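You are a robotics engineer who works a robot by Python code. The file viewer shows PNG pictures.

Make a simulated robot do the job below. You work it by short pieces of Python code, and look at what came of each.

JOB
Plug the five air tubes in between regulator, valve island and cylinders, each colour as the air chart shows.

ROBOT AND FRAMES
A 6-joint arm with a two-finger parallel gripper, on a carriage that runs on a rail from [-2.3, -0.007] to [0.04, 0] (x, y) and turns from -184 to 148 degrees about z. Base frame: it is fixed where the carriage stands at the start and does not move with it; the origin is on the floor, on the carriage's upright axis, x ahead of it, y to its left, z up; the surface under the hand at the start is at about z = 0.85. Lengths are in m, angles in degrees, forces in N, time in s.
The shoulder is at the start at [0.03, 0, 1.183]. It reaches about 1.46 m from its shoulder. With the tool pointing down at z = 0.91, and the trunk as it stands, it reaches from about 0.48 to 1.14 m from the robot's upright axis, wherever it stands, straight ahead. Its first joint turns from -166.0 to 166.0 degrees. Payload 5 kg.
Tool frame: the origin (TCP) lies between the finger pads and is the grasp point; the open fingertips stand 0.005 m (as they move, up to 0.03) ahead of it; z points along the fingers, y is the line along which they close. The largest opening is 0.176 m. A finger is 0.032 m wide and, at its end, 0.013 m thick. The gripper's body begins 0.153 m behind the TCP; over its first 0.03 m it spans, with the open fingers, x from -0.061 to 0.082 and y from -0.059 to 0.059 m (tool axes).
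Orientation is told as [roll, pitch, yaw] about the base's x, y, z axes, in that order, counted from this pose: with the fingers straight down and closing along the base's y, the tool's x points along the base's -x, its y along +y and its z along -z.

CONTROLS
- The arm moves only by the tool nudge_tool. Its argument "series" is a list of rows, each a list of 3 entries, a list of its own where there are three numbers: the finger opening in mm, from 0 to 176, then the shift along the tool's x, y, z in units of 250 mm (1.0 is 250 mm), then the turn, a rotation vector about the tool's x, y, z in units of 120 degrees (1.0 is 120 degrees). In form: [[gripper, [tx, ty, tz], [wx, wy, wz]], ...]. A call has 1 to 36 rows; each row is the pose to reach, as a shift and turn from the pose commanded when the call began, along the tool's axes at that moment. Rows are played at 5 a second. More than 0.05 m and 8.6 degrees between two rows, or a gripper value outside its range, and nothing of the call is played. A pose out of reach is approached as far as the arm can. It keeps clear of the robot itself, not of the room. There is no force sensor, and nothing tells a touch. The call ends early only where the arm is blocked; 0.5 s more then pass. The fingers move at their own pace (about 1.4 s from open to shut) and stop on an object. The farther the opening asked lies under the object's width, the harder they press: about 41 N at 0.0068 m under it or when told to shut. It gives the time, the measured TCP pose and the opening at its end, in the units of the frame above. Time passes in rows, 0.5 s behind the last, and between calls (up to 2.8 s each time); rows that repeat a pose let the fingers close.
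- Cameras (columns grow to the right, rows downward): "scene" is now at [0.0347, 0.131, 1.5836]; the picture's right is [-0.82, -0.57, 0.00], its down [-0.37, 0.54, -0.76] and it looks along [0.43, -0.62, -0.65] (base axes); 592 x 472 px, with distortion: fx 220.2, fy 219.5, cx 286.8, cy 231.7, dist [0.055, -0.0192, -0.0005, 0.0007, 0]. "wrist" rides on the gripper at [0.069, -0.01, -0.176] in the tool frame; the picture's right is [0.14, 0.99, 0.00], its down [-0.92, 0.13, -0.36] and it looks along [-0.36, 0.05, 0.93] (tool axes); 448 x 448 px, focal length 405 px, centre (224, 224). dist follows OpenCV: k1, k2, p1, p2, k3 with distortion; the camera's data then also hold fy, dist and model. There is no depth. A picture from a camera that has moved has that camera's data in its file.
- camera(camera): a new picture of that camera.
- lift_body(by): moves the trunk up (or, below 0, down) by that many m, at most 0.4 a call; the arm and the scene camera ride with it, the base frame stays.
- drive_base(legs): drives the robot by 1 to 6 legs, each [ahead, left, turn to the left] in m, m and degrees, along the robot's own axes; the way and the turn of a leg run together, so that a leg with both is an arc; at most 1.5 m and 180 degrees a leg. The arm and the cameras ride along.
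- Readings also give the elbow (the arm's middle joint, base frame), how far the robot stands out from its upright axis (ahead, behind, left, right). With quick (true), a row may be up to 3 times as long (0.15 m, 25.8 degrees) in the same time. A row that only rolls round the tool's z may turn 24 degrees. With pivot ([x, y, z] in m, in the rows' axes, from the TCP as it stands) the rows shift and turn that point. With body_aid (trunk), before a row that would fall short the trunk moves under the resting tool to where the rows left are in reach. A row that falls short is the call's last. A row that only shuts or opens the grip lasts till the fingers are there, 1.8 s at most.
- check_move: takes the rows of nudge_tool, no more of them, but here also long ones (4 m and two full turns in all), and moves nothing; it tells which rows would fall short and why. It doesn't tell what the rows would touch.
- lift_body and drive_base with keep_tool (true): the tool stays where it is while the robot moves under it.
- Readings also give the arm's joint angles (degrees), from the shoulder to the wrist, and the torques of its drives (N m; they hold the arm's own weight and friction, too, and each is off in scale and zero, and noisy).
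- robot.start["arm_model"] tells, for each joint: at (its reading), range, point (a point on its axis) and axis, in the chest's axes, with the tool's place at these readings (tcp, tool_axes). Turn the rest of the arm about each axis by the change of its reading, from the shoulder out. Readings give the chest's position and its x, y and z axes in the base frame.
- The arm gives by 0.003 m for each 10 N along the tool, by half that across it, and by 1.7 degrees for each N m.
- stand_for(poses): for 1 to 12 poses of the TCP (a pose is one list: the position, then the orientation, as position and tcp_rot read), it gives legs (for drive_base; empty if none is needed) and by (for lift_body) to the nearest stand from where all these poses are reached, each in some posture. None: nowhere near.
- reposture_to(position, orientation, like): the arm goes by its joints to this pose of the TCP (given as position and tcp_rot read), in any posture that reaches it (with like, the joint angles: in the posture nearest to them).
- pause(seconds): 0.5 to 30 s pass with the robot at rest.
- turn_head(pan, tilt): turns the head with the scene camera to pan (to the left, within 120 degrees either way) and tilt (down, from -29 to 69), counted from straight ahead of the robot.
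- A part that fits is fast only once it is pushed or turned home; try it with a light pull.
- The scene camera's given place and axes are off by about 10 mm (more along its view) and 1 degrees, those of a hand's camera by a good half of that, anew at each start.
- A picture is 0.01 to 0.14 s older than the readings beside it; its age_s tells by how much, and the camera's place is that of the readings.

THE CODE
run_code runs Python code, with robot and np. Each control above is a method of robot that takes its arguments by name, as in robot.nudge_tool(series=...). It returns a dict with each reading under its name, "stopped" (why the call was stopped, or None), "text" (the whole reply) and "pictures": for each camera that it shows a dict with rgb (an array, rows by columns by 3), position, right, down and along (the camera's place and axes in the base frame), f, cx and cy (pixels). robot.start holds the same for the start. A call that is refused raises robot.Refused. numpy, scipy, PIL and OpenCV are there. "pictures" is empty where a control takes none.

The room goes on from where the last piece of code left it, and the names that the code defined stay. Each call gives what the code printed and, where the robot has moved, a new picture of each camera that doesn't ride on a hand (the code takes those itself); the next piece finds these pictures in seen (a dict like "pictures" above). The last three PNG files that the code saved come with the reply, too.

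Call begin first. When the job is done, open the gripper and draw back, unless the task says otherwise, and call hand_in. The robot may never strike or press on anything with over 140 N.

Request:
begin()

```text
The code runs in /workdir/runs/start0.
t: 0.0
position: [0.2305, -0.7342, 1.2422]
tcp_rot: [0.1, 0.1, -0.1]
width: 0.1761
joint angles: [74.8, 25.6, 0.0, 91.6, 0.0, 62.8, -74.8]
joint torques: [-2.45, -53.59, 0.95, -24.87, 0.84, 0.01, -0.73]
elbow: [0.1128, -0.3104, 1.748]
trunk travel left (down, up): [-0.15, 0.2]
robot x, y, heading: [-0.0004, -0.002, -0.0]
stands out: [0.291, 2.53, 0.341, 0.854]
chest position: [-0.0005, 0.0014, 1.1823]
chest axes: [[1.0, 0.0, 0.0], [0.0, 1.0, 0.0], [0.0, 0.0, 1.0]]
head pan, tilt: [-55.3, 40.6]
at 0 s; pictures: scene
```

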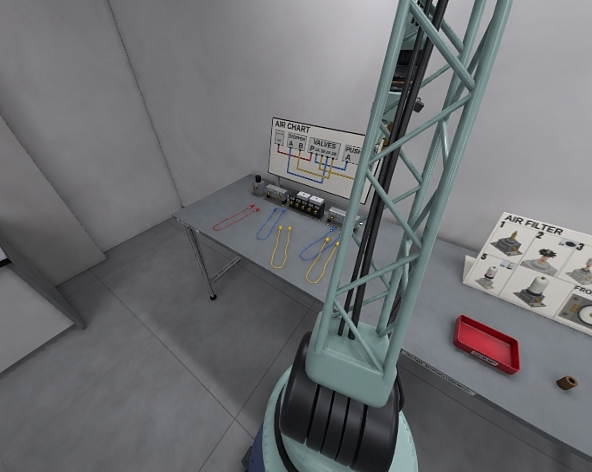

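```python
import json
from PIL import Image
s=robot.start
for k,v in s.items():
    if k!='pictures': print(k, v)
for k,v in s['pictures'].items():
    print(k,{a:b for a,b in v.items() if a!='rgb'})
r=robot.camera(camera='wrist')
print(r['text'])
p=r['pictures']['wrist']
print({a:b for a,b in p.items() if a!='rgb'})
Image.fromarray(p['rgb']).resize((896,896),Image.LANCZOS).save('w.png')
im=Image.fromarray(s['pictures']['scene']['rgb']).crop((160,100,400,320)).resize((1200,1100),Image.LANCZOS).save('s.png')
```

```text
stopped None
text t: 0.0
position: [0.2305, -0.7342, 1.2422]
tcp_rot: [0.1, 0.1, -0.1]
width: 0.1761
joint angles: [74.8, 25.6, 0.0, 91.6, 0.0, 62.8, -74.8]
joint torques: [-2.45, -53.59, 0.95, -24.87, 0.84, 0.01, -0.73]
elbow: [0.1128, -0.3104, 1.748]
trunk travel left (down, up): [-0.15, 0.2]
robot x, y, heading: [-0.0004, -0.002, -0.0]
stands out: [0.291, 2.53, 0.341, 0.854]
chest position: [-0.0005, 0.0014, 1.1823]
chest axes: [[1.0, 0.0, 0.0], [0.0, 1.0, 0.0], [0.0, 0.0, 1.0]]
head pan, tilt: [-55.3, 40.6]
t 0.0
position [0.2305, -0.7342, 1.2422]
tcp_rot [0.1, 0.1, -0.1]
width 0.1761
joint angles [74.8, 25.6, 0.0, 91.6, 0.0, 62.8, -74.8]
joint torques [-2.45, -53.59, 0.95, -24.87, 0.84, 0.01, -0.73]
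elbow [0.1128, -0.3104, 1.748]
trunk travel left (down, up) [-0.15, 0.2]
robot x, y, heading [-0.0004, -0.002, -0.0]
stands out [0.291, 2.53, 0.341, 0.854]
chest position [-0.0005, 0.0014, 1.1823]
chest axes [[1.0, 0.0, 0.0], [0.0, 1.0, 0.0], [0.0, 0.0, 1.0]]
head pan, tilt [-55.3, 40.6]
arm_model {'at': [74.78, 25.61, 0.0, 91.55, 0.0, 62.84, -74.78], 'range': [[-164.0, 164.0], [-84.0, 118.0], [0.0, 0.0], [2.0, 147.0], [-164.0, 164.0], [-115.0, 115.0], [-172.0, 172.0]], 'point': [[0.03, 0.0, -0.178], [0.03, 0.0, 0.0], [0.0521, -0.0813, 0.1757], [0.1143, -0.3101, 0.5664], [0.1549, -0.4591, 0.5377], [0.2296, -0.7338, 0.3917], [0.2296, -0.7338, 0.3217]], 'axis': [[0.0, 0.0, -1.0], [0.9649, 0.2625, 0.0], [0.0, 0.0, 0.0], [0.9649, 0.2625, 0.0], [0.2335, -0.8586, -0.4564], [0.9649, 0.2625, -0.0001], [0.0, -0.0001, -1.0]], 'slides': [False, False, False, False, False, False, False], 'tcp': [0.2296, -0.7338, 0.0587], 'tool_axes': [[-1.0, 0.0, 0.0], [0.0, 1.0, -0.0001], [0.0, -0.0001, -1.0]]}
scene {'position': array([0.0347, 0.131 , 1.5836]), 'right': array([-0.8223, -0.569 ,  0.    ]), 'down': array([-0.3703,  0.535 , -0.7594]), 'along': array([ 0.4321, -0.6244, -0.6507]), 'f': 220.2, 'cx': 286.8, 'cy': 231.7, 'fy': 219.5, 'dist': array([ 0.055 , -0.0192, -0.0005,  0.0007,  0.    ]), 'model': 'radial', 'age_s': 0.035}
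wrist {'position': array([ 0.1609, -0.7433,  1.418 ]), 'right': array([-1.392e-01,  9.903e-01,  3.000e-04]), 'down': array([0.9227, 0.1296, 0.3631]), 'along': array([ 0.3596,  0.0508, -0.9317]), 'f': 404.7, 'cx': 224.0, 'cy': 224.0, 'age_s': 0.019}
taken
{'position': array([ 0.1609, -0.7433,  1.418 ]), 'right': array([-1.392e-01,  9.903e-01,  3.000e-04]), 'down': array([0.9227, 0.1296, 0.3631]), 'along': array([ 0.3596,  0.0508, -0.9317]), 'f': 404.7, 'cx': 224.0, 'cy': 224.0, 'age_s': 0.019}
at 0 s; pictures: w.png, s.png
```

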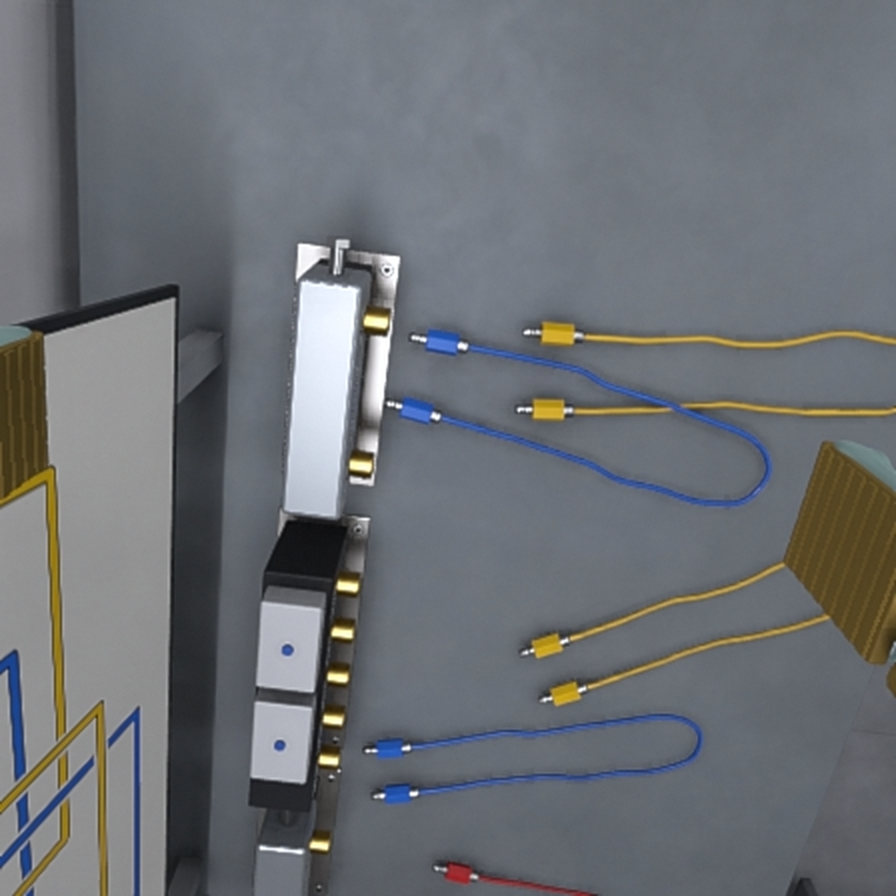

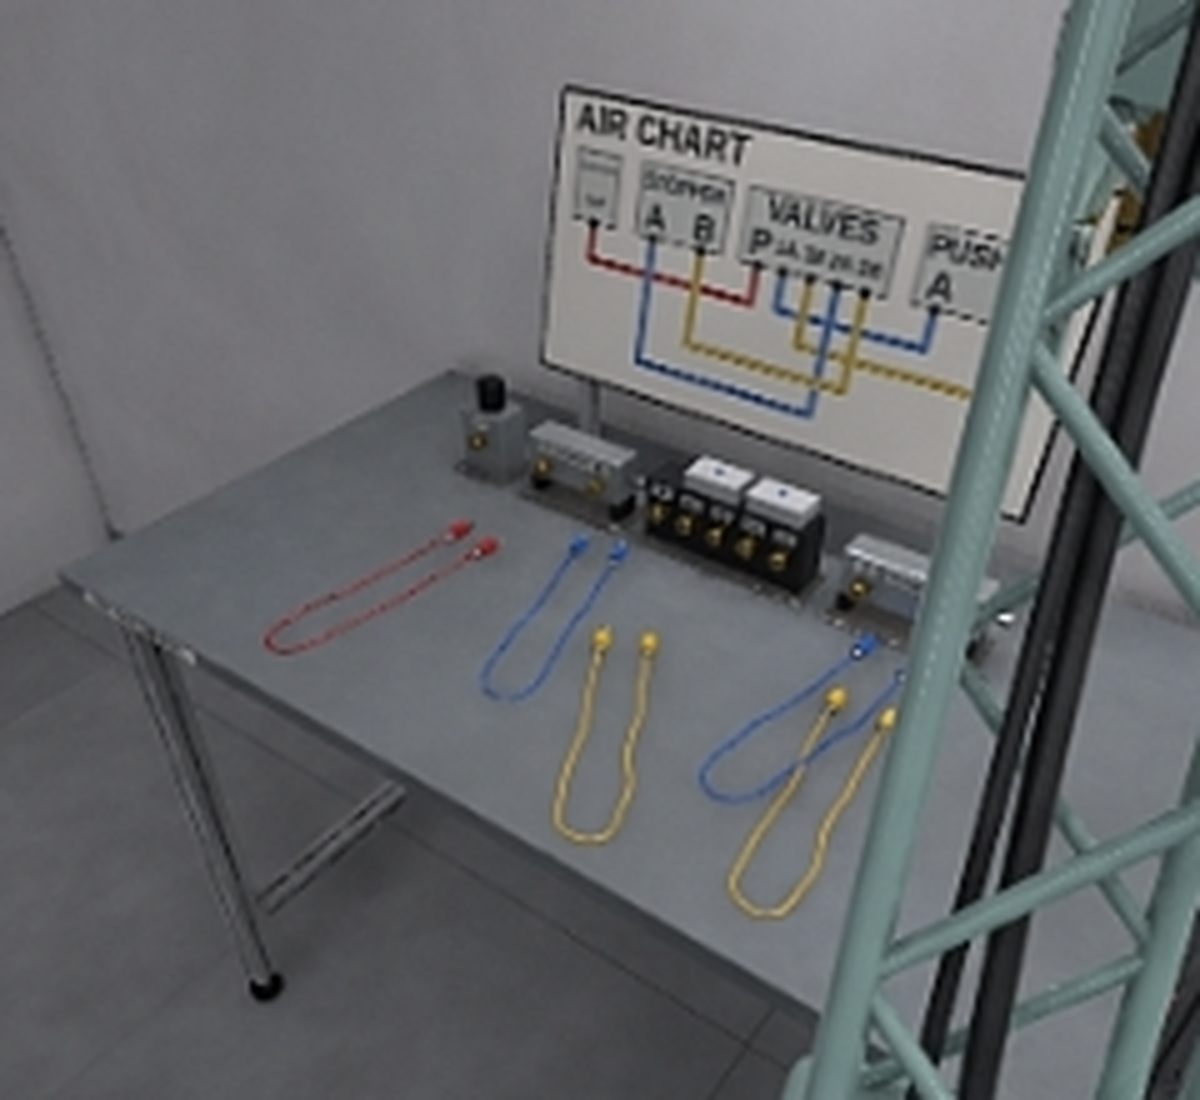

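```python
import cv2, pickle
from scipy.spatial.transform import Rotation as Rot
from PIL import ImageDraw
R0=np.diag([-1.,1,-1])
def RM(rpy): return Rot.from_euler('xyz',rpy,degrees=True).as_matrix()@R0
def RPY(R): return Rot.from_matrix(R@R0.T).as_euler('xyz',degrees=True)
class S: pass
st=S()
st.p=np.array(s['position']); st.R=RM(s['tcp_rot']); st.g=176.; st.last=s
def upd(r):
    st.last=r
    st.mp=np.array(r['position']); st.mR=RM(r['tcp_rot']); st.w=r['width']
    if r.get('stopped'): print('STOPPED',r['stopped'])
upd(s)
def rows_to(wps, step=0.04, astep=7.0):
    # wps: list of (p,R,g); commanded pose is st.p, st.R
    rows=[]; p0,Ra=st.p.copy(),st.R.copy()
    for (p,R,g) in wps:
        rv=Rot.from_matrix(Ra.T@R).as_rotvec()
        n=max(1,int(np.ceil(np.linalg.norm(p-p0)/step-1e-9)),int(np.ceil(np.degrees(np.linalg.norm(rv))/astep-1e-9)))
        for i in range(1,n+1):
            pi=p0+(p-p0)*i/n; Ri=Ra@Rot.from_rotvec(rv*i/n).as_matrix()
            rows.append((pi,Ri,g))
        p0,Ra=p,R
    return rows
def enc(rows):
    return [[float(g),[float(x) for x in st.R.T@(p-st.p)/0.25],[float(x) for x in np.degrees(Rot.from_matrix(st.R.T@R).as_rotvec())/120]] for p,R,g in rows]
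def play(rows,**kw):
    r=None
    while rows:
        ch,rows=rows[:36],rows[36:]
        r=robot.nudge_tool(series=enc(ch),**kw)
        st.p,st.R,st.g=ch[-1][0].copy(),ch[-1][1].copy(),ch[-1][2]
        upd(r)
        if r.get('stopped'):
            print(r['text']); st.p=st.mp.copy(); st.R=st.mR.copy(); break
    return r
def go(p=None,R=None,g=None,step=0.04,astep=7.0,hold=0,show=True):
    p=st.p.copy() if p is None else np.array(p,float)
    R=st.R.copy() if R is None else (RM(R) if np.ndim(R)==1 else R)
    g=st.g if g is None else g
    rows=rows_to([(p,R,g)],step,astep); rows+= [rows[-1]]*hold
    r=play(rows)
    if show: print('t',r['t'],'pos',r['position'],'rot',r['tcp_rot'],'w',r['width'],'err mm',np.round((st.mp-p)*1000,1))
    return r
def chk(p,R):
    R=RM(R) if np.ndim(R)==1 else R
    r=robot.check_move(series=enc([(np.array(p,float),R,st.g)])); print(r['text'])
P={}
def snap(name,cam='wrist',save=True,sc=2,rot=True):
    r=robot.camera(camera=cam); p=dict(r['pictures'][cam]); p['tp']=st.mp.copy(); p['tR']=st.mR.copy(); p['w']=st.w
    P[name]=p
    if save:
        im=Image.fromarray(p['rgb']); im=im.resize((im.width*sc,im.height*sc),Image.LANCZOS)
        im.save(name+'.png')
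    return p
def ray(p,uv):
    if 'dist' in p and p['dist'] is not None:
        K=np.array([[p['f'],0,p['cx']],[0,p['fy'],p['cy']],[0,0,1]])
        x,y=cv2.undistortPoints(np.array([[uv]],float),K,np.array(p['dist']))[0,0]
    else: x,y=(uv[0]-p['cx'])/p['f'],(uv[1]-p['cy'])/p['f']
    d=p['along']+x*p['right']+y*p['down']; return np.array(p['position']),d/np.linalg.norm(d)
def onz(p,uv,z):
    o,d=ray(p,uv); return o+d*(z-o[2])/d[2]
def proj(p,X):
    v=np.array(X)-p['position']; z=v@p['along']
    return np.stack([p['cx']+p['f']*(v@p['right'])/z,p['cy']+p['f']*(v@p['down'])/z],-1)
P['w0']=p
for n,uv in dict(pB=(195,160),pA=(187,232),v5=(180,292),v1=(170,380)).items(): print(n,onz(p,uv,0.89))
for n,uv in dict(b1=(221,171),b2=(208,205),y1=(279,166),r=(229,436)).items(): print(n,onz(p,uv,0.856))
print(onz(p,(88,143),1.2))
go([0.33,-0.58,1.2422],[0,0,-90])
snap('a1')
```

```text
pB [ 0.28028728 -0.76500312  0.89      ]
pA [ 0.38394795 -0.76453138  0.89      ]
v5 [ 0.48214971 -0.7645794   0.89      ]
v1 [ 0.65027037 -0.76422651  0.89      ]
b1 [ 0.29851923 -0.72809927  0.856     ]
b2 [ 0.35150973 -0.74000443  0.856     ]
y1 [ 0.2799873  -0.64799848  0.856     ]
r [ 0.79849917 -0.64406713  0.856     ]
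[ 0.20901564 -0.8101299   1.2       ]
t 3.1 pos [0.3291, -0.5811, 1.2408] rot [0.0, -0.6, -90.2] w 0.1761 err mm [-0.9 -1.1 -1.4]
at 3 s; pictures: scene, a1.png
```

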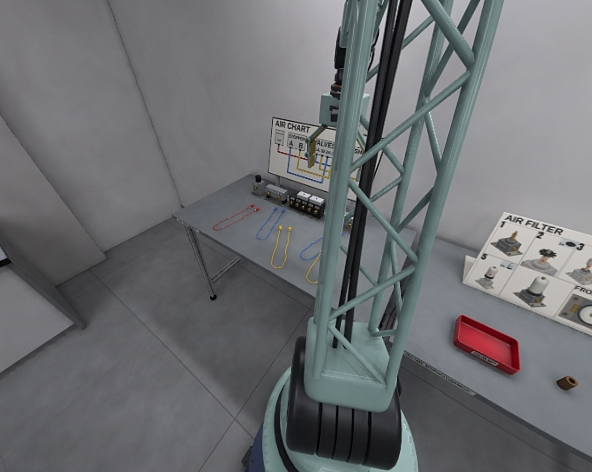

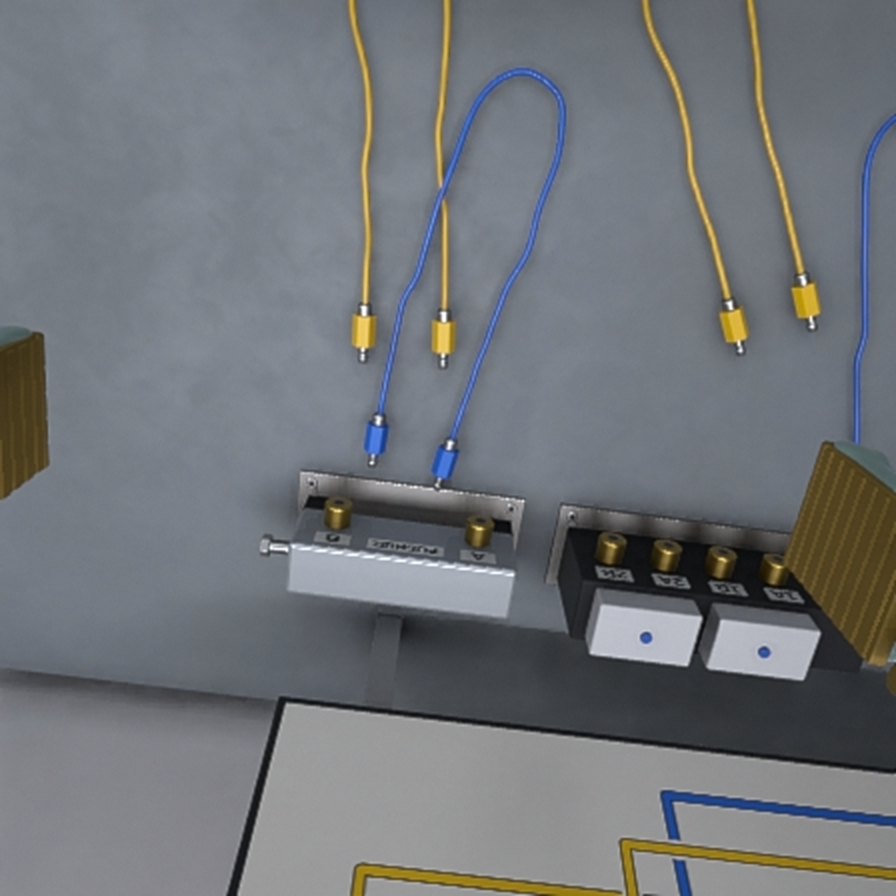

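```python
def Rx(a): return Rot.from_euler('x',a,degrees=True).as_matrix()
def Ry(a): return Rot.from_euler('y',a,degrees=True).as_matrix()
def Rz(a): return Rot.from_euler('z',a,degrees=True).as_matrix()
RD=RM([0,0,-90])
def TR(tilt=0,yaw=0): return Rz(yaw)@Rx(-tilt)@RD
def snap(name,cam='wrist',save=True,sc=2,rot=True):
    r=robot.camera(camera=cam); p=dict(r['pictures'][cam]); p['tp']=st.mp.copy(); p['tR']=st.mR.copy(); p['w']=st.w
    P[name]=p
    if save:
        im=Image.fromarray(p['rgb']); im=im.resize((im.width*sc,im.height*sc),Image.LANCZOS)
        if rot and cam=='wrist': im=im.rotate(180)
        im.save(name+'.png')
    return p
chk([0.58,-0.50,1.12],TR(45))
go([0.58,-0.50,1.12],TR(45))
snap('a2')
print(st.last['text'])
```

```text
every row is in reach
t 5.3 pos [0.5805, -0.5012, 1.1203] rot [0.3, -45.1, -90.4] w 0.1761 err mm [ 0.5 -1.2  0.3]
t: 5.3
position: [0.5805, -0.5012, 1.1203]
tcp_rot: [0.3, -45.1, -90.4]
width: 0.1761
joint angles: [25.6, 27.2, 0.0, 122.9, -82.3, 40.1, 136.0]
joint torques: [-2.0, -48.97, 0.89, -18.76, 0.23, 1.77, -0.94]
elbow: [0.3338, -0.1461, 1.7371]
joints allow a turn about the tool's z of: [30.0, -310.0]
trunk travel left (down, up): [-0.15, 0.2]
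robot x, y, heading: [-0.0005, -0.002, -0.0]
stands out: [0.701, 2.53, 0.341, 0.515]
chest position: [-0.0005, 0.0016, 1.1824]
chest axes: [[1.0, -0.0001, -0.0001], [0.0001, 1.0, -0.0002], [0.0001, 0.0002, 1.0]]
head pan, tilt: [-55.3, 40.6]
at 5 s; pictures: scene, a2.png
```

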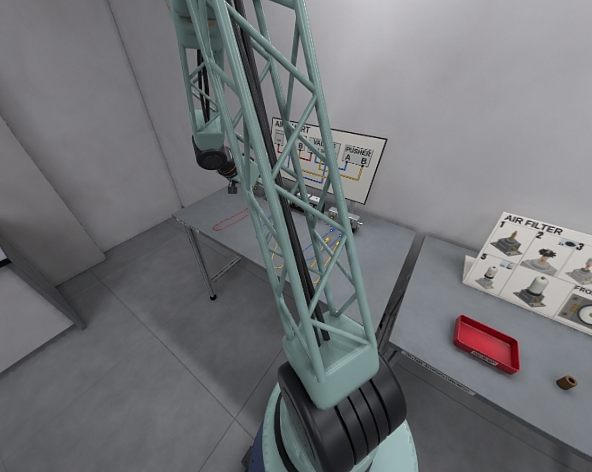

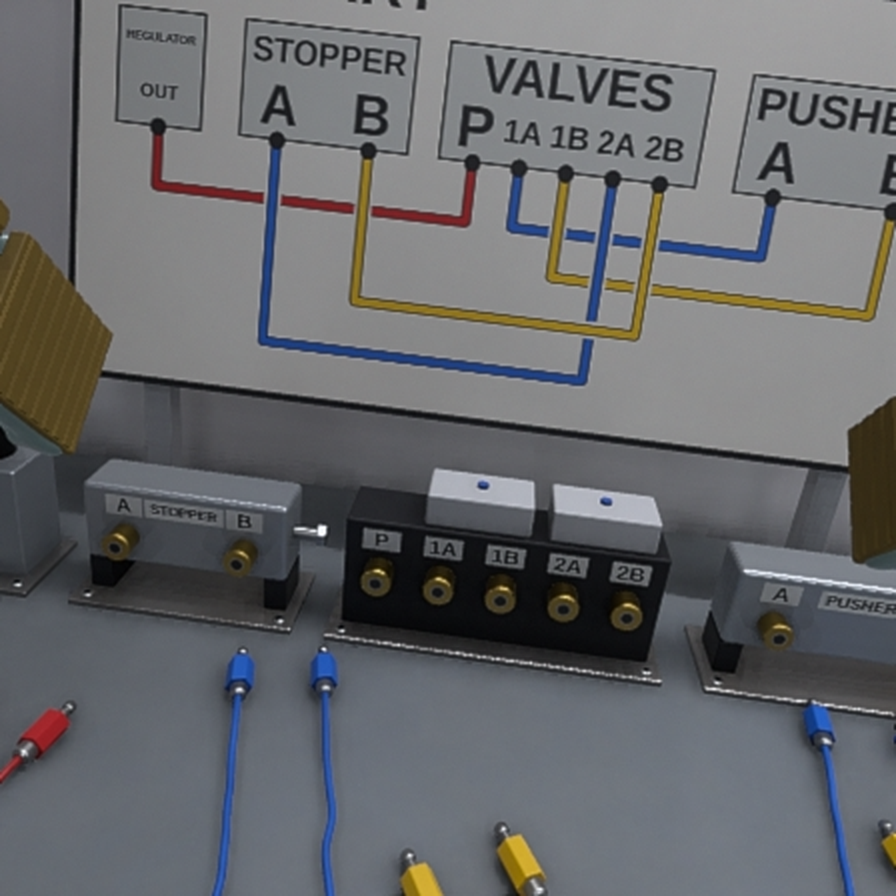

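```python
go([0.78,-0.55,1.22],TR(0)); snap('a3')
go([0.55,-0.50,1.22],TR(0)); snap('a4')
go([0.35,-0.48,1.22],TR(0)); snap('a5')
```

```text
t 7.3 pos [0.78, -0.5478, 1.2202] rot [0.1, 0.0, -90.0] w 0.1761 err mm [0.  2.2 0.2]
t 9.1 pos [0.5488, -0.5001, 1.2191] rot [0.4, -0.1, -89.9] w 0.1761 err mm [-1.2 -0.1 -0.9]
t 11.0 pos [0.3487, -0.4782, 1.22] rot [0.4, 0.0, -89.9] w 0.1761 err mm [-1.3  1.8  0. ]
at 11 s; pictures: scene, a3.png, a4.png, a5.png
```

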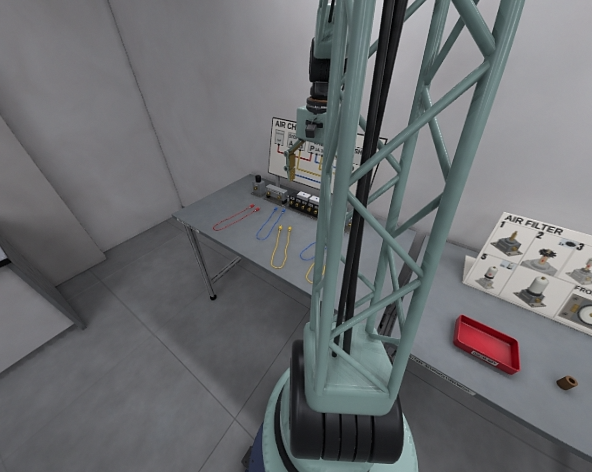

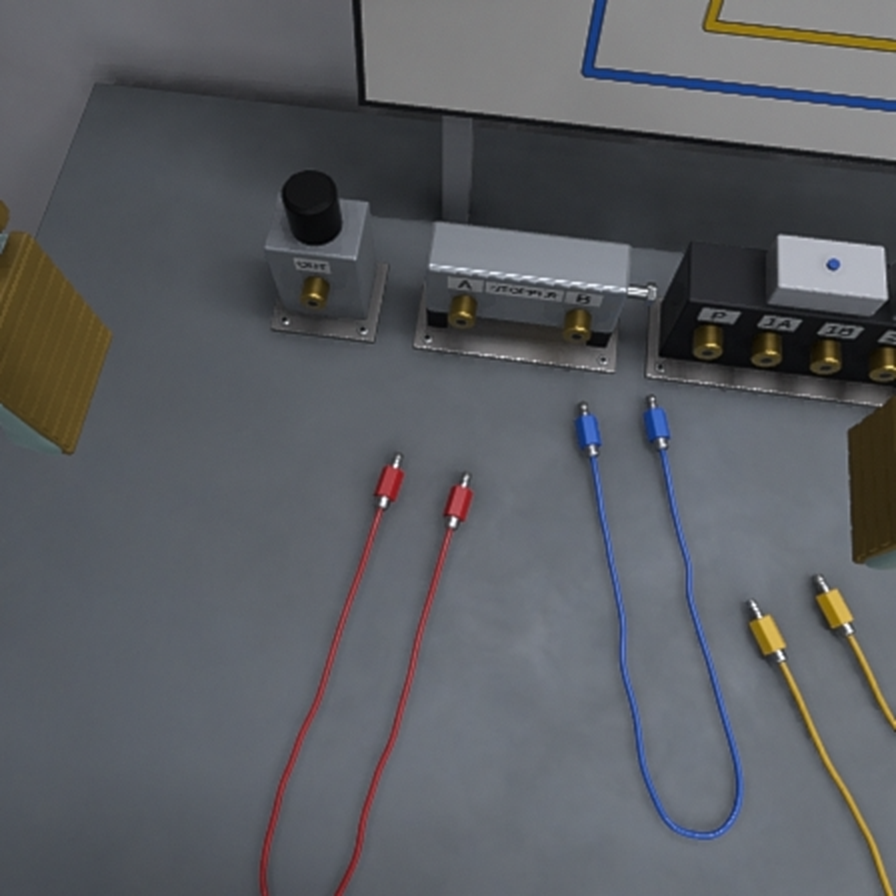

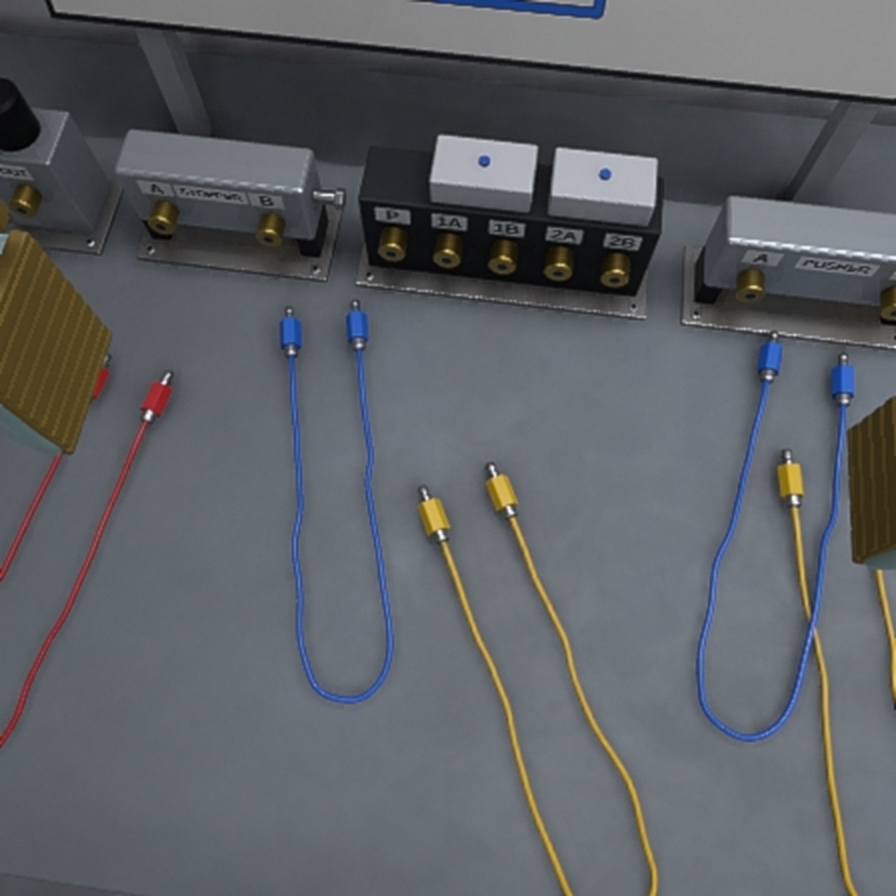

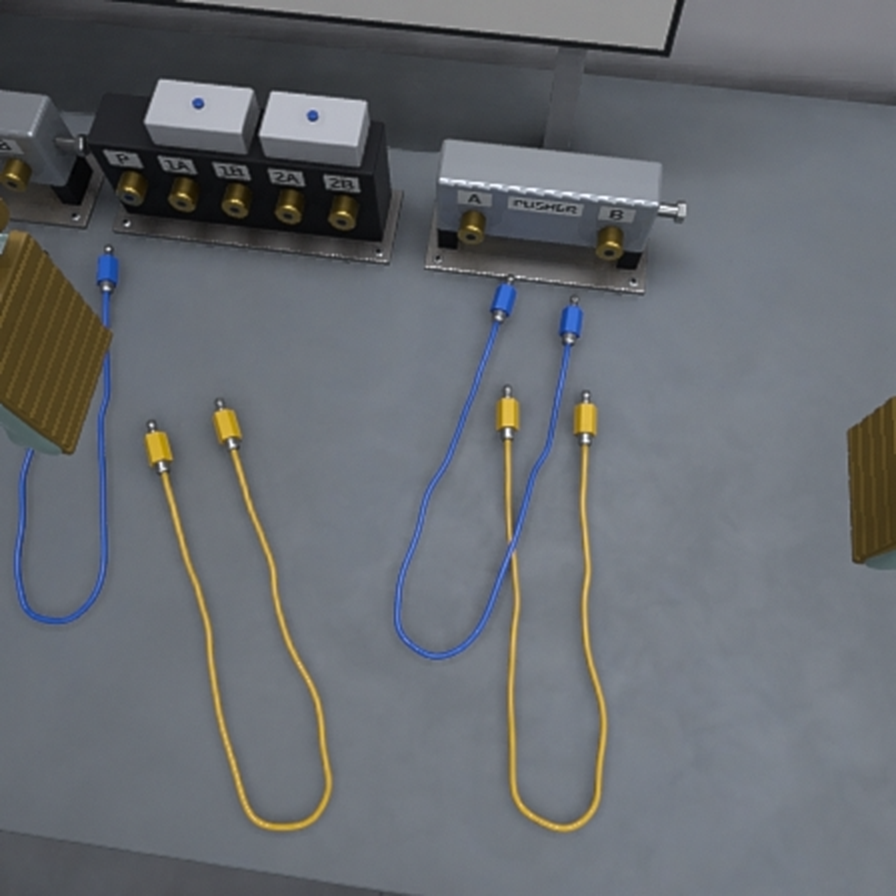

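```python
def D(U,V,sc=2): return ((448*sc-U)/sc-0.5,(448*sc-V)/sc-0.5)   # displayed (rotated, pixel-edge coords) -> pixel
def N(U,V,sc=2): return (U/sc-0.5,V/sc-0.5)
def tri(obs):
    A=np.zeros((3,3)); b=np.zeros(3)
    for n,uv in obs:
        o,d=ray(P[n],uv); M=np.eye(3)-np.outer(d,d); A+=M; b+=M@o
    X=np.linalg.solve(A,b)
    return X,[np.round(proj(P[n],X)-uv,1) for n,uv in obs]
pts={
'dot1':[('w0',N(279,745)),('a1',D(764,652)),('a2',D(483,485)),('a3',D(833,264)),('a4',D(484,161)),('a5',D(198,103))],
'dot2':[('w0',N(287,650)),('a1',D(646,637)),('a2',D(606,502)),('a4',D(605,174)),('a5',D(313,116))],
'P':[('a2',D(375,583)),('a3',D(708,349)),('a4',D(392,251)),('a5',D(129,195))],
'2B':[('a1',D(612,541)),('a2',D(626,616)),('a4',D(614,277)),('a5',D(342,219))],
'PA':[('a1',D(479,523)),('a2',D(777,636)),('a4',D(750,292)),('a5',D(471,234))],
'SA':[('a2',D(115,546)),('a3',D(461,319)),('a4',D(160,224))],
'OUT':[('a3',D(313,299)),('a4',D(22,207))],
'chartBR':[('a1',D(280,698)),('a5',D(671,54)),('w0',N(178,286))],
'chartBL':[('a3',D(362,104)),('a4',D(49,15))],
'plateV':[('a1',D(563,504)),('a2',D(660,683)),('a4',D(645,317)),('a5',D(391,264))],
'yel':[('a1',D(734,325)),('a3',D(833,609)),('a4',D(501,492)),('a5',D(227,424)),('w0',N(546,645))],
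}
for k,v in pts.items():
    X,e=tri(v); print(k,np.round(X,4),e)
```

```text
dot1 [ 0.4894 -0.6841  1.0888] [array([97.1, 32.9]), array([314.1, 168.5]), array([-98.1,  55.7]), array([-164.7,  -42.5]), array([-73.5, -18.3]), array([-11.3,  -7.6])]
dot2 [ 0.4236 -0.6892  1.0676] [array([97.2, 16.2]), array([180.4, 146.1]), array([-102.3,   35.6]), array([-77.3, -29.1]), array([-23.6, -19.4])]
P [ 0.63   -0.7663  0.9031] [array([-1.3,  1.5]), array([0.7, 0.8]), array([ 1.1, -0.6]), array([-0.7, -1.4])]
2B [ 0.4183 -0.6513  1.0269] [array([158.9,  46.3]), array([-99. ,  33.2]), array([-64.1, -33. ]), array([-11.7, -22.8])]
PA [ 0.3696 -0.7053  0.9473] [array([34.6, 48.5]), array([-31.9,  -0.9]), array([-14.8, -23.3]), array([  2.4, -19.8])]
SA [ 0.8014 -0.7654  0.9038] [array([-1.9,  0.8]), array([0.9, 0.4]), array([ 0.5, -1.3])]
OUT [ 0.9041 -0.7652  0.908 ] [array([-0.2,  0.6]), array([ 0.2, -0.5])]
chartBR [ 0.2814 -0.6386  1.25  ] [array([-195.1,  232.1]), array([-53.8,  86.1]), array([306.9, 207.3])]
chartBL [ 0.88   -0.8694  0.9856] [array([-0.2,  1. ]), array([ 0.1, -1. ])]
plateV [ 0.3978 -0.7119  0.9105] [array([95.3, 35.3]), array([-53.5,   3. ]), array([-35.7, -17.5]), array([-17.8, -13.4])]
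yel [ 0.4499 -0.6017  1.039 ] [array([ 264.8, -100.1]), array([-181.3,   16.8]), array([-91. ,  39.1]), array([-28.5,  48.8]), array([38.6, 30.5])]
at 11 s; pictures: none, as the robot has not moved
```

```python
for k,v in pts.items():
    pts[k]=[(n,(447-uv[0],447-uv[1]) if n=='a1' else uv) for n,uv in v]
    X,e=tri(pts[k]); print(k,np.round(X,4),e)
go([0.36,-0.66,0.99],TR(35)); snap('c1')
go([0.55,-0.66,0.99],TR(35)); snap('c2')
go([0.80,-0.66,0.99],TR(35)); snap('c3')
print(st.last['text'])
```

```text
dot1 [ 0.5702 -0.8036  0.9644] [array([ 1.6, -1.5]), array([-1.3,  0.2]), array([-0.5,  1.5]), array([0.1, 1.9]), array([1.5, 0. ]), array([ 0.7, -1.2])]
dot2 [ 0.4901 -0.804   0.9639] [array([ 1.2, -2. ]), array([-1.1,  0.7]), array([-0.3,  1.8]), array([1.6, 0.2]), array([ 1.1, -0.8])]
P [ 0.63   -0.7663  0.9031] [array([-1.3,  1.5]), array([0.7, 0.8]), array([ 1.1, -0.6]), array([-0.7, -1.4])]
2B [ 0.47   -0.7664  0.9035] [array([-1.3,  0.2]), array([-0.2,  1.2]), array([ 0.9, -0. ]), array([ 0.6, -1.1])]
PA [ 0.3745 -0.7664  0.9033] [array([-0.9,  0.9]), array([-0.7,  0.6]), array([ 0.9, -0.3]), array([ 0.7, -1. ])]
SA [ 0.8014 -0.7654  0.9038] [array([-1.9,  0.8]), array([0.9, 0.4]), array([ 0.5, -1.3])]
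OUT [ 0.9041 -0.7652  0.908 ] [array([-0.2,  0.6]), array([ 0.2, -0.5])]
chartBR [ 0.2551 -0.8753  0.9802] [array([-1.1,  1.6]), array([ 2.1, -0.2]), array([ 1.6, -1.4])]
chartBL [ 0.88   -0.8694  0.9856] [array([-0.2,  1. ]), array([ 0.1, -1. ])]
plateV [ 0.4385 -0.7644  0.8569] [array([-2.3,  0.5]), array([-0.9,  0.9]), array([ 1.3, -0.7]), array([ 1.8, -0.5])]
yel [ 0.5309 -0.6097  0.8632] [array([-0.8,  0.6]), array([-1.1,  2.5]), array([1.3, 0.1]), array([ 1.7, -1.4]), array([ 1.2, -1.1])]
t 13.6 pos [0.3635, -0.6597, 0.9901] rot [0.0, -34.8, -90.1] w 0.1761 err mm [3.5 0.3 0.1]
t 15.0 pos [0.5498, -0.6609, 0.9909] rot [-0.6, -34.9, -90.1] w 0.1761 err mm [-0.2 -0.9  0.9]
t 16.8 pos [0.7999, -0.6608, 0.9888] rot [-0.6, -34.7, -90.2] w 0.1761 err mm [-0.1 -0.8 -1.2]
t: 16.8
position: [0.7999, -0.6608, 0.9888]
tcp_rot: [-0.6, -34.7, -90.2]
width: 0.1761
joint angles: [31.2, 51.3, 0.0, 82.3, -51.1, 39.4, 97.8]
joint torques: [-3.27, -71.27, 0.96, -24.08, 0.32, 0.82, -1.16]
elbow: [0.4851, -0.2775, 1.5545]
joints allow a turn about the tool's z of: [70.0, -270.0]
trunk travel left (down, up): [-0.15, 0.2]
robot x, y, heading: [-0.0004, -0.002, -0.0]
stands out: [0.922, 2.53, 0.341, 0.676]
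chest position: [-0.0009, 0.0015, 1.1823]
chest axes: [[1.0, -0.0001, 0.0004], [0.0001, 1.0, -0.0001], [-0.0004, 0.0001, 1.0]]
head pan, tilt: [-55.3, 40.6]
at 17 s; pictures: scene, c1.png, c2.png, c3.png
```

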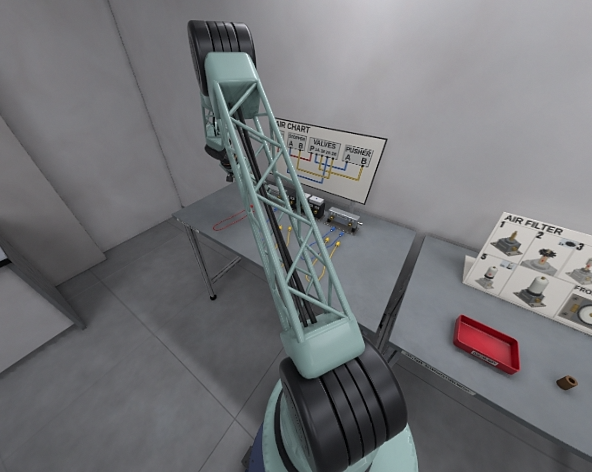

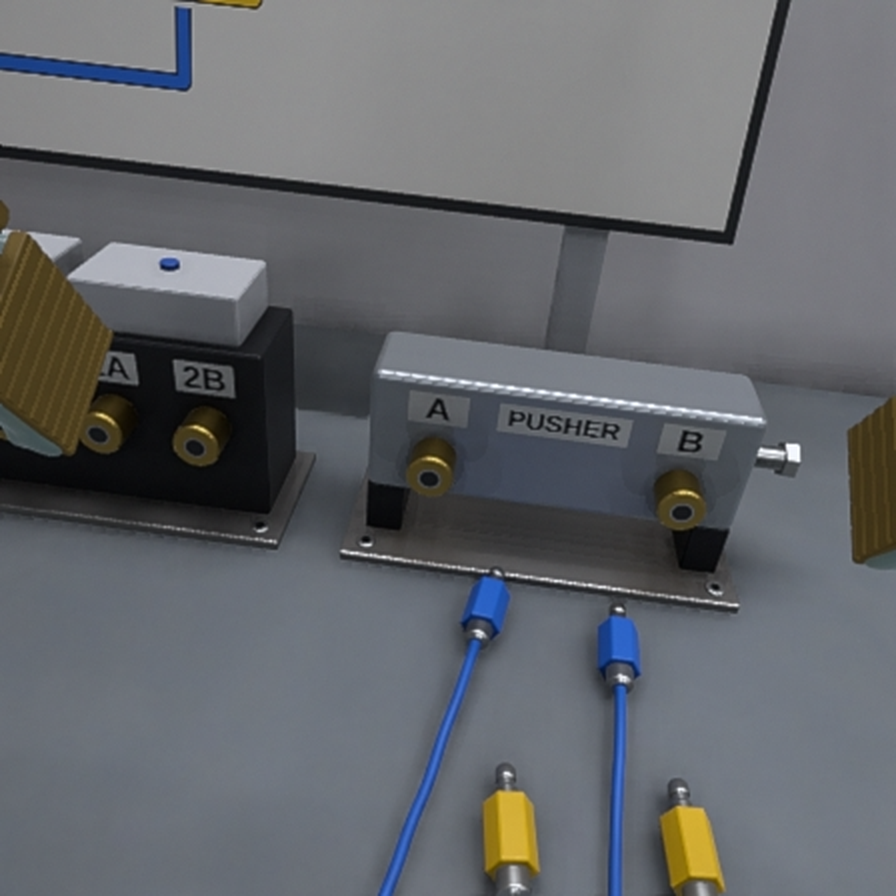

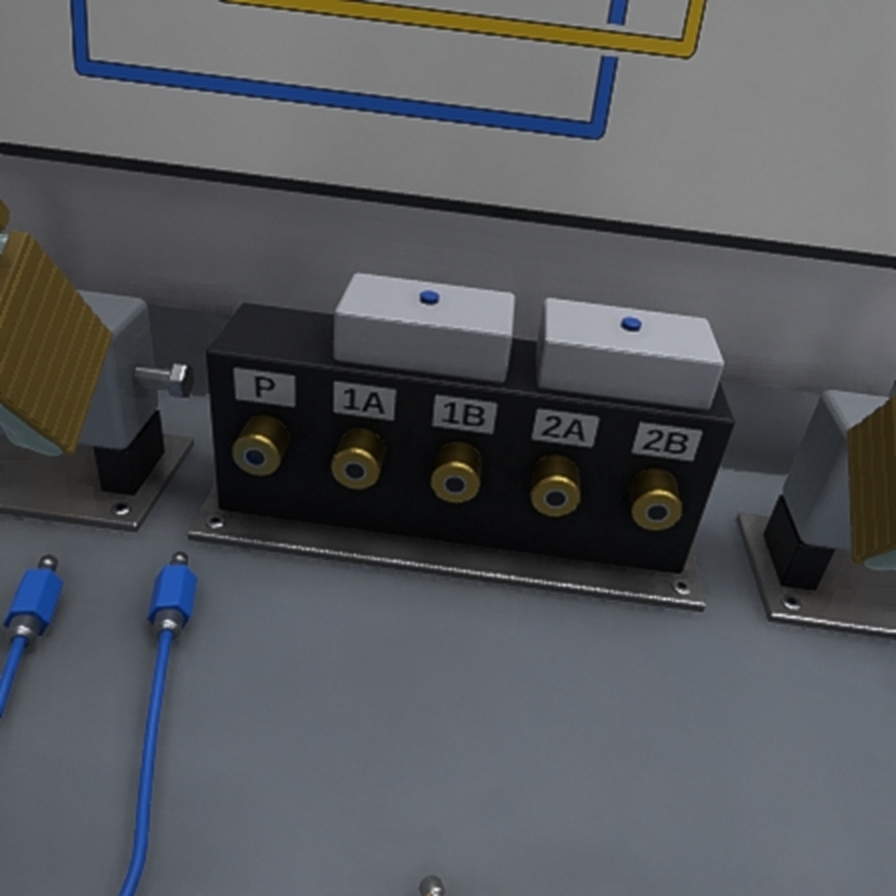

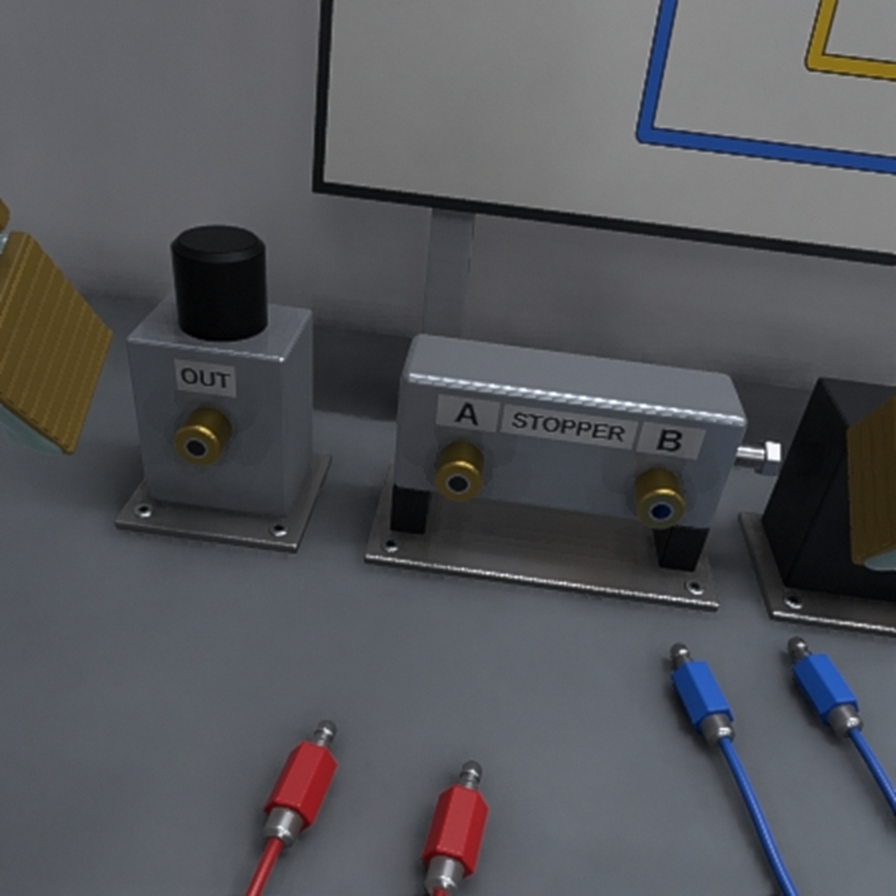

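```python
go([0.76,-0.69,0.96],TR(55,0),hold=2); snap('c4',save=False)
go([0.62,-0.68,0.98],TR(30,-30),hold=2); snap('c5',save=False)
go([0.55,-0.69,0.95],TR(58,0),hold=2); snap('c6',save=False)
go([0.48,-0.68,0.98],TR(30,30),hold=2); snap('c7',save=False)
go([0.36,-0.69,0.95],TR(58,0),hold=2); snap('c8',save=False)
go([0.36,-0.70,0.97],TR(10,0),hold=2); snap('c9',save=False)
go([0.55,-0.70,0.98],TR(5,0),hold=2); snap('c10',save=False)
go([0.80,-0.70,0.98],TR(10,0),hold=2); snap('c11',save=False)
def sheet(names,fn,cols=2,sc=1):
    W=448*sc
    im=Image.new('RGB',(W*cols,W*((len(names)+cols-1)//cols)))
    for i,n in enumerate(names):
        im.paste(Image.fromarray(P[n]['rgb']).resize((W,W),Image.LANCZOS).rotate(180),(W*(i%cols),W*(i//cols)))
    im.save(fn)
sheet(['c4','c5','c6','c7','c8','c9','c10','c11'],'sh.png',3)
for n,p in P.items():
    if 'tp' in p:
        Rc=np.stack([p['right'],p['down'],p['along']],1)
        print(n,np.round(p['tR'].T@(p['position']-p['tp']),4),np.round(Rot.from_matrix(p['tR'].T@Rc).as_rotvec(degrees=True),2),p['age_s'])
```

```text
t 18.0 pos [0.7606, -0.6895, 0.9608] rot [0.8, -54.9, -90.3] w 0.1761 err mm [0.6 0.5 0.8]
t 20.0 pos [0.6197, -0.6804, 0.9768] rot [0.2, -30.0, -120.0] w 0.1761 err mm [-0.3 -0.4 -3.2]
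t 21.6 pos [0.5494, -0.6893, 0.9516] rot [0.2, -57.9, -89.8] w 0.1761 err mm [-0.6  0.7  1.6]
t 23.3 pos [0.4788, -0.6807, 0.9784] rot [-0.2, -30.2, -59.7] w 0.1761 err mm [-1.2 -0.7 -1.6]
t 24.8 pos [0.4012, -0.687, 0.9606] rot [-3.3, -48.2, -77.6] w 0.1761 err mm [41.2  3.  10.6]
t 27.7 pos [0.4038, -0.6996, 0.9784] rot [-2.5, -0.3, -79.9] w 0.1761 err mm [43.8  0.4  8.4]
t 29.3 pos [0.5912, -0.6691, 0.9793] rot [-2.7, 4.6, -80.0] w 0.1761 err mm [41.2 30.9 -0.7]
t 31.3 pos [0.8385, -0.6269, 0.9708] rot [-2.6, -0.6, -80.3] w 0.1761 err mm [38.5 73.1 -9.2]
a1 [ 0.0701 -0.0101 -0.1761] [-17.41 -15.1   80.89] 0.027
a2 [ 0.0696 -0.0101 -0.1758] [-17.56 -15.26  80.84] 0.032
a3 [ 0.0687 -0.0106 -0.1765] [-17.48 -15.19  81.07] 0.047
a4 [ 0.0687 -0.0106 -0.1758] [-17.64 -15.18  81.13] 0.018
a5 [ 0.0682 -0.0103 -0.1764] [-17.57 -15.24  81.03] 0.039
c1 [ 0.0684 -0.0096 -0.1751] [-17.55 -15.26  81.06] 0.022
c2 [ 0.0689 -0.009  -0.1756] [-17.42 -15.31  81.13] 0.049
c3 [ 0.069  -0.01   -0.1766] [-17.55 -15.19  80.99] 0.02
c4 [ 0.0703 -0.0101 -0.175 ] [-17.37 -15.2   81.01] 0.022
c5 [ 0.0683 -0.0088 -0.1759] [-17.52 -15.21  81.11] 0.027
c6 [ 0.0689 -0.0102 -0.1746] [-17.52 -15.13  81.04] 0.048
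c7 [ 0.0688 -0.0091 -0.176 ] [-17.65 -15.14  80.95] 0.019
c8 [ 0.0677 -0.01   -0.1772] [-17.58 -15.14  81.02] 0.039
c9 [ 0.0681 -0.0108 -0.1768] [-17.52 -15.31  81.12] 0.022
c10 [ 0.0684 -0.0092 -0.1761] [-17.48 -15.2   81.21] 0.016
c11 [ 0.0693 -0.0104 -0.1764] [-17.46 -15.15  80.93] 0.021
at 31 s; pictures: scene, sh.png
```

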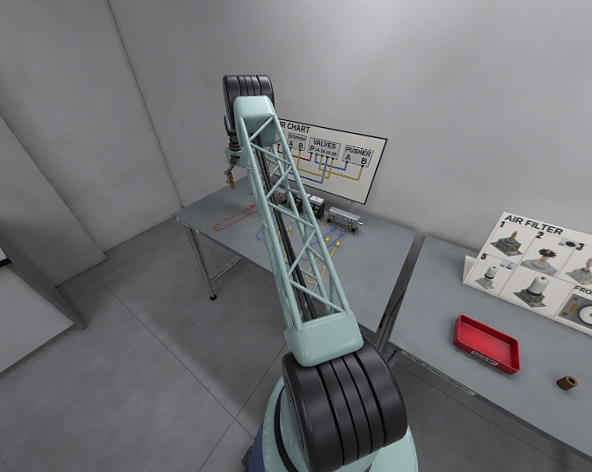

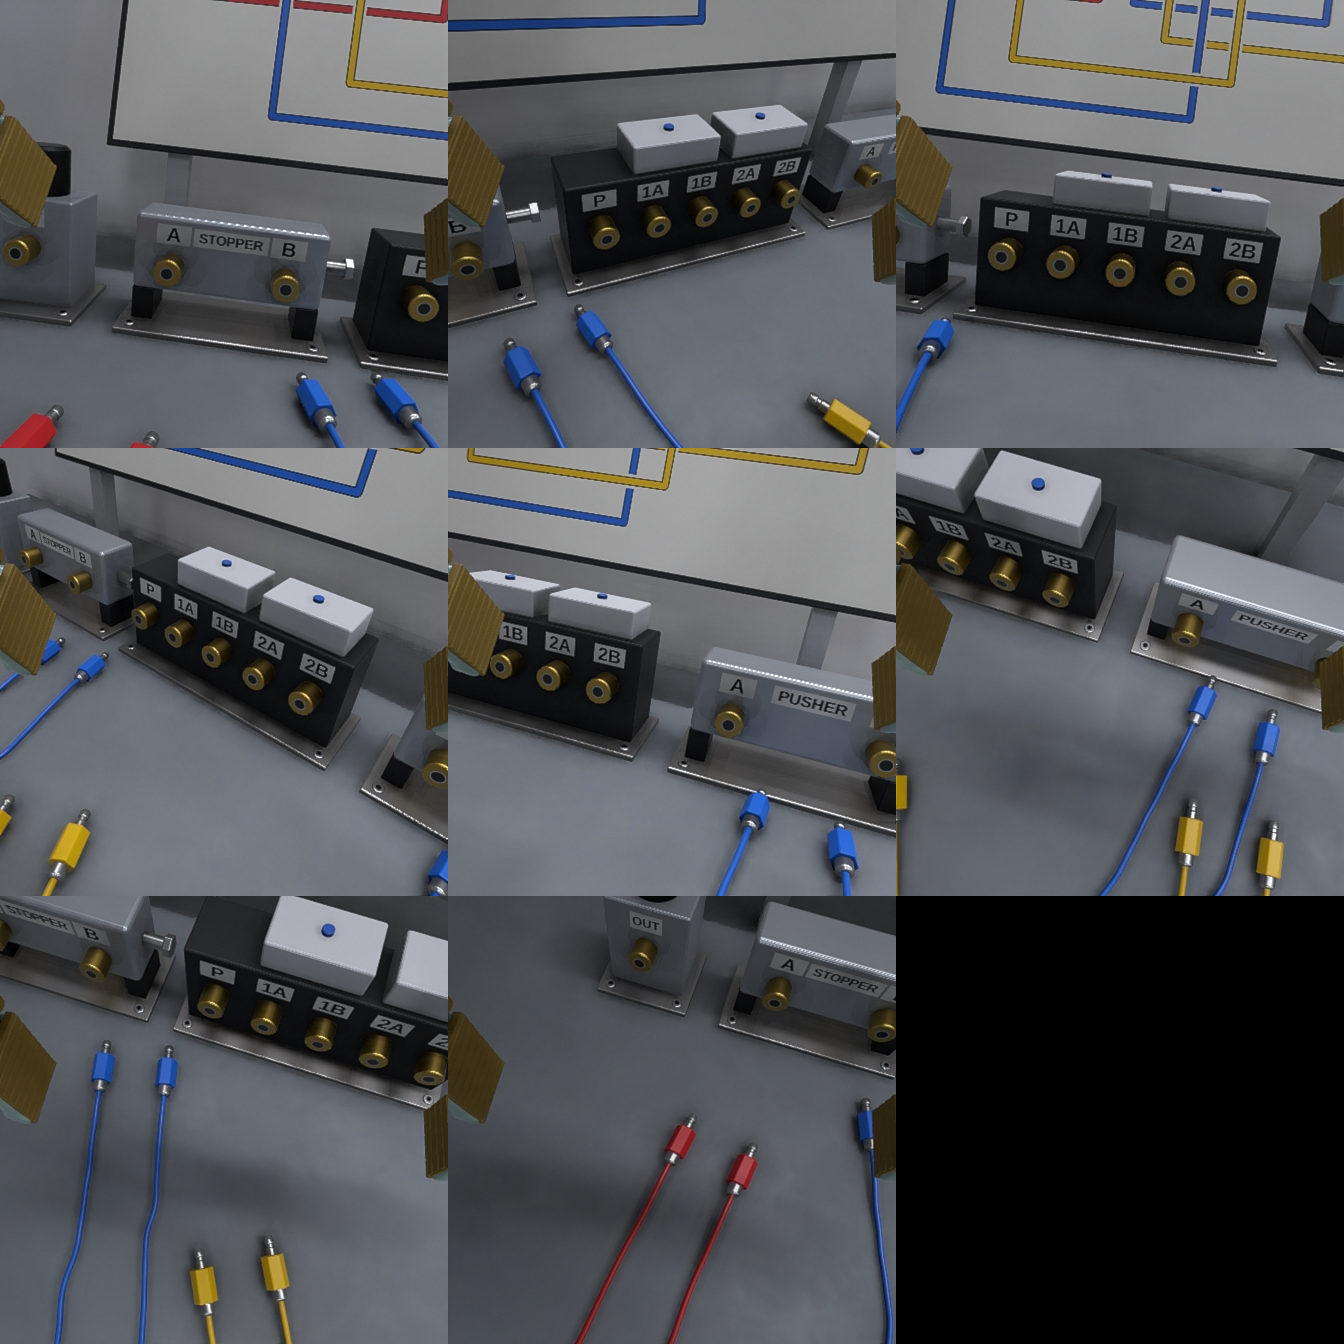

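```python
print(st.last['text'])
st.p=st.mp.copy(); st.R=st.mR.copy()
class Short(Exception): pass
def play(rows,check=True,tol=0.008,**kw):
    r=None
    while rows:
        ch,rows=rows[:36],rows[36:]
        e=enc(ch)
        if check:
            c=robot.check_move(series=e)
            if 'every row is in reach' not in c['text']: print(c['text']); raise Short('check')
        r=robot.nudge_tool(series=e,**kw)
        st.p,st.R,st.g=ch[-1][0].copy(),ch[-1][1].copy(),ch[-1][2]
        upd(r)
        ang=np.degrees(Rot.from_matrix(st.R.T@st.mR).magnitude())
        if r.get('stopped') or np.linalg.norm(st.mp-st.p)>tol or ang>3:
            print('OFF',st.p,r['text']); st.p=st.mp.copy(); st.R=st.mR.copy(); raise Short('off')
    return r
# port hole detection
ports0={'OUT':[0.9041,-0.766,0.906],'SA':[0.8014,-0.766,0.9035],'SB':[0.721,-0.766,0.9035],'P':[0.63,-0.7663,0.9031],'1A':[0.59,-0.7663,0.9031],'1B':[0.55,-0.7663,0.9031],'2A':[0.51,-0.7663,0.9031],'2B':[0.47,-0.7663,0.9031],'PA':[0.3745,-0.7664,0.9033],'PB':[0.276,-0.7664,0.9033]}
def rect(p,C,ex,ey,half=0.016,res=0.0002):
    n=int(2*half/res); a=(np.arange(n)-(n-1)/2)*res
    X=np.array(C)[None,None]+a[None,:,None]*np.array(ex)+a[:,None,None]*np.array(ey)
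    uv=proj(p,X).astype(np.float32)
    return cv2.remap(p['rgb'],uv[...,0],uv[...,1],cv2.INTER_CUBIC),a
names=['c%d'%i for i in range(1,12)]+['a2']
rowsI=[]
for n in names:
    rowsI.append(np.concatenate([rect(P[n],C,[-1,0,0],[0,0,-1],res=0.00032)[0] for C in ports0.values()],1))
Image.fromarray(np.concatenate(rowsI,0)).save('rect.png')
```

```text
t: 31.3
position: [0.8385, -0.6269, 0.9708]
tcp_rot: [-2.6, -0.6, -80.3]
width: 0.1761
joint angles: [37.0, 60.3, 0.0, 55.4, -2.4, 65.8, 44.2]
joint torques: [-1.95, -81.3, 0.89, -25.14, 0.77, 0.17, -0.78]
elbow: [0.4997, -0.3548, 1.4643]
joints allow a turn about the tool's z of: [120.0, -210.0]
trunk travel left (down, up): [-0.15, 0.2]
robot x, y, heading: [-0.0004, -0.002, -0.0]
stands out: [0.961, 2.53, 0.341, 0.686]
chest position: [-0.0006, 0.0015, 1.1823]
chest axes: [[1.0, -0.0001, 0.0], [0.0001, 1.0, 0.0], [0.0, 0.0, 1.0]]
head pan, tilt: [-55.3, 40.6]
at 31 s; pictures: rect.png
```

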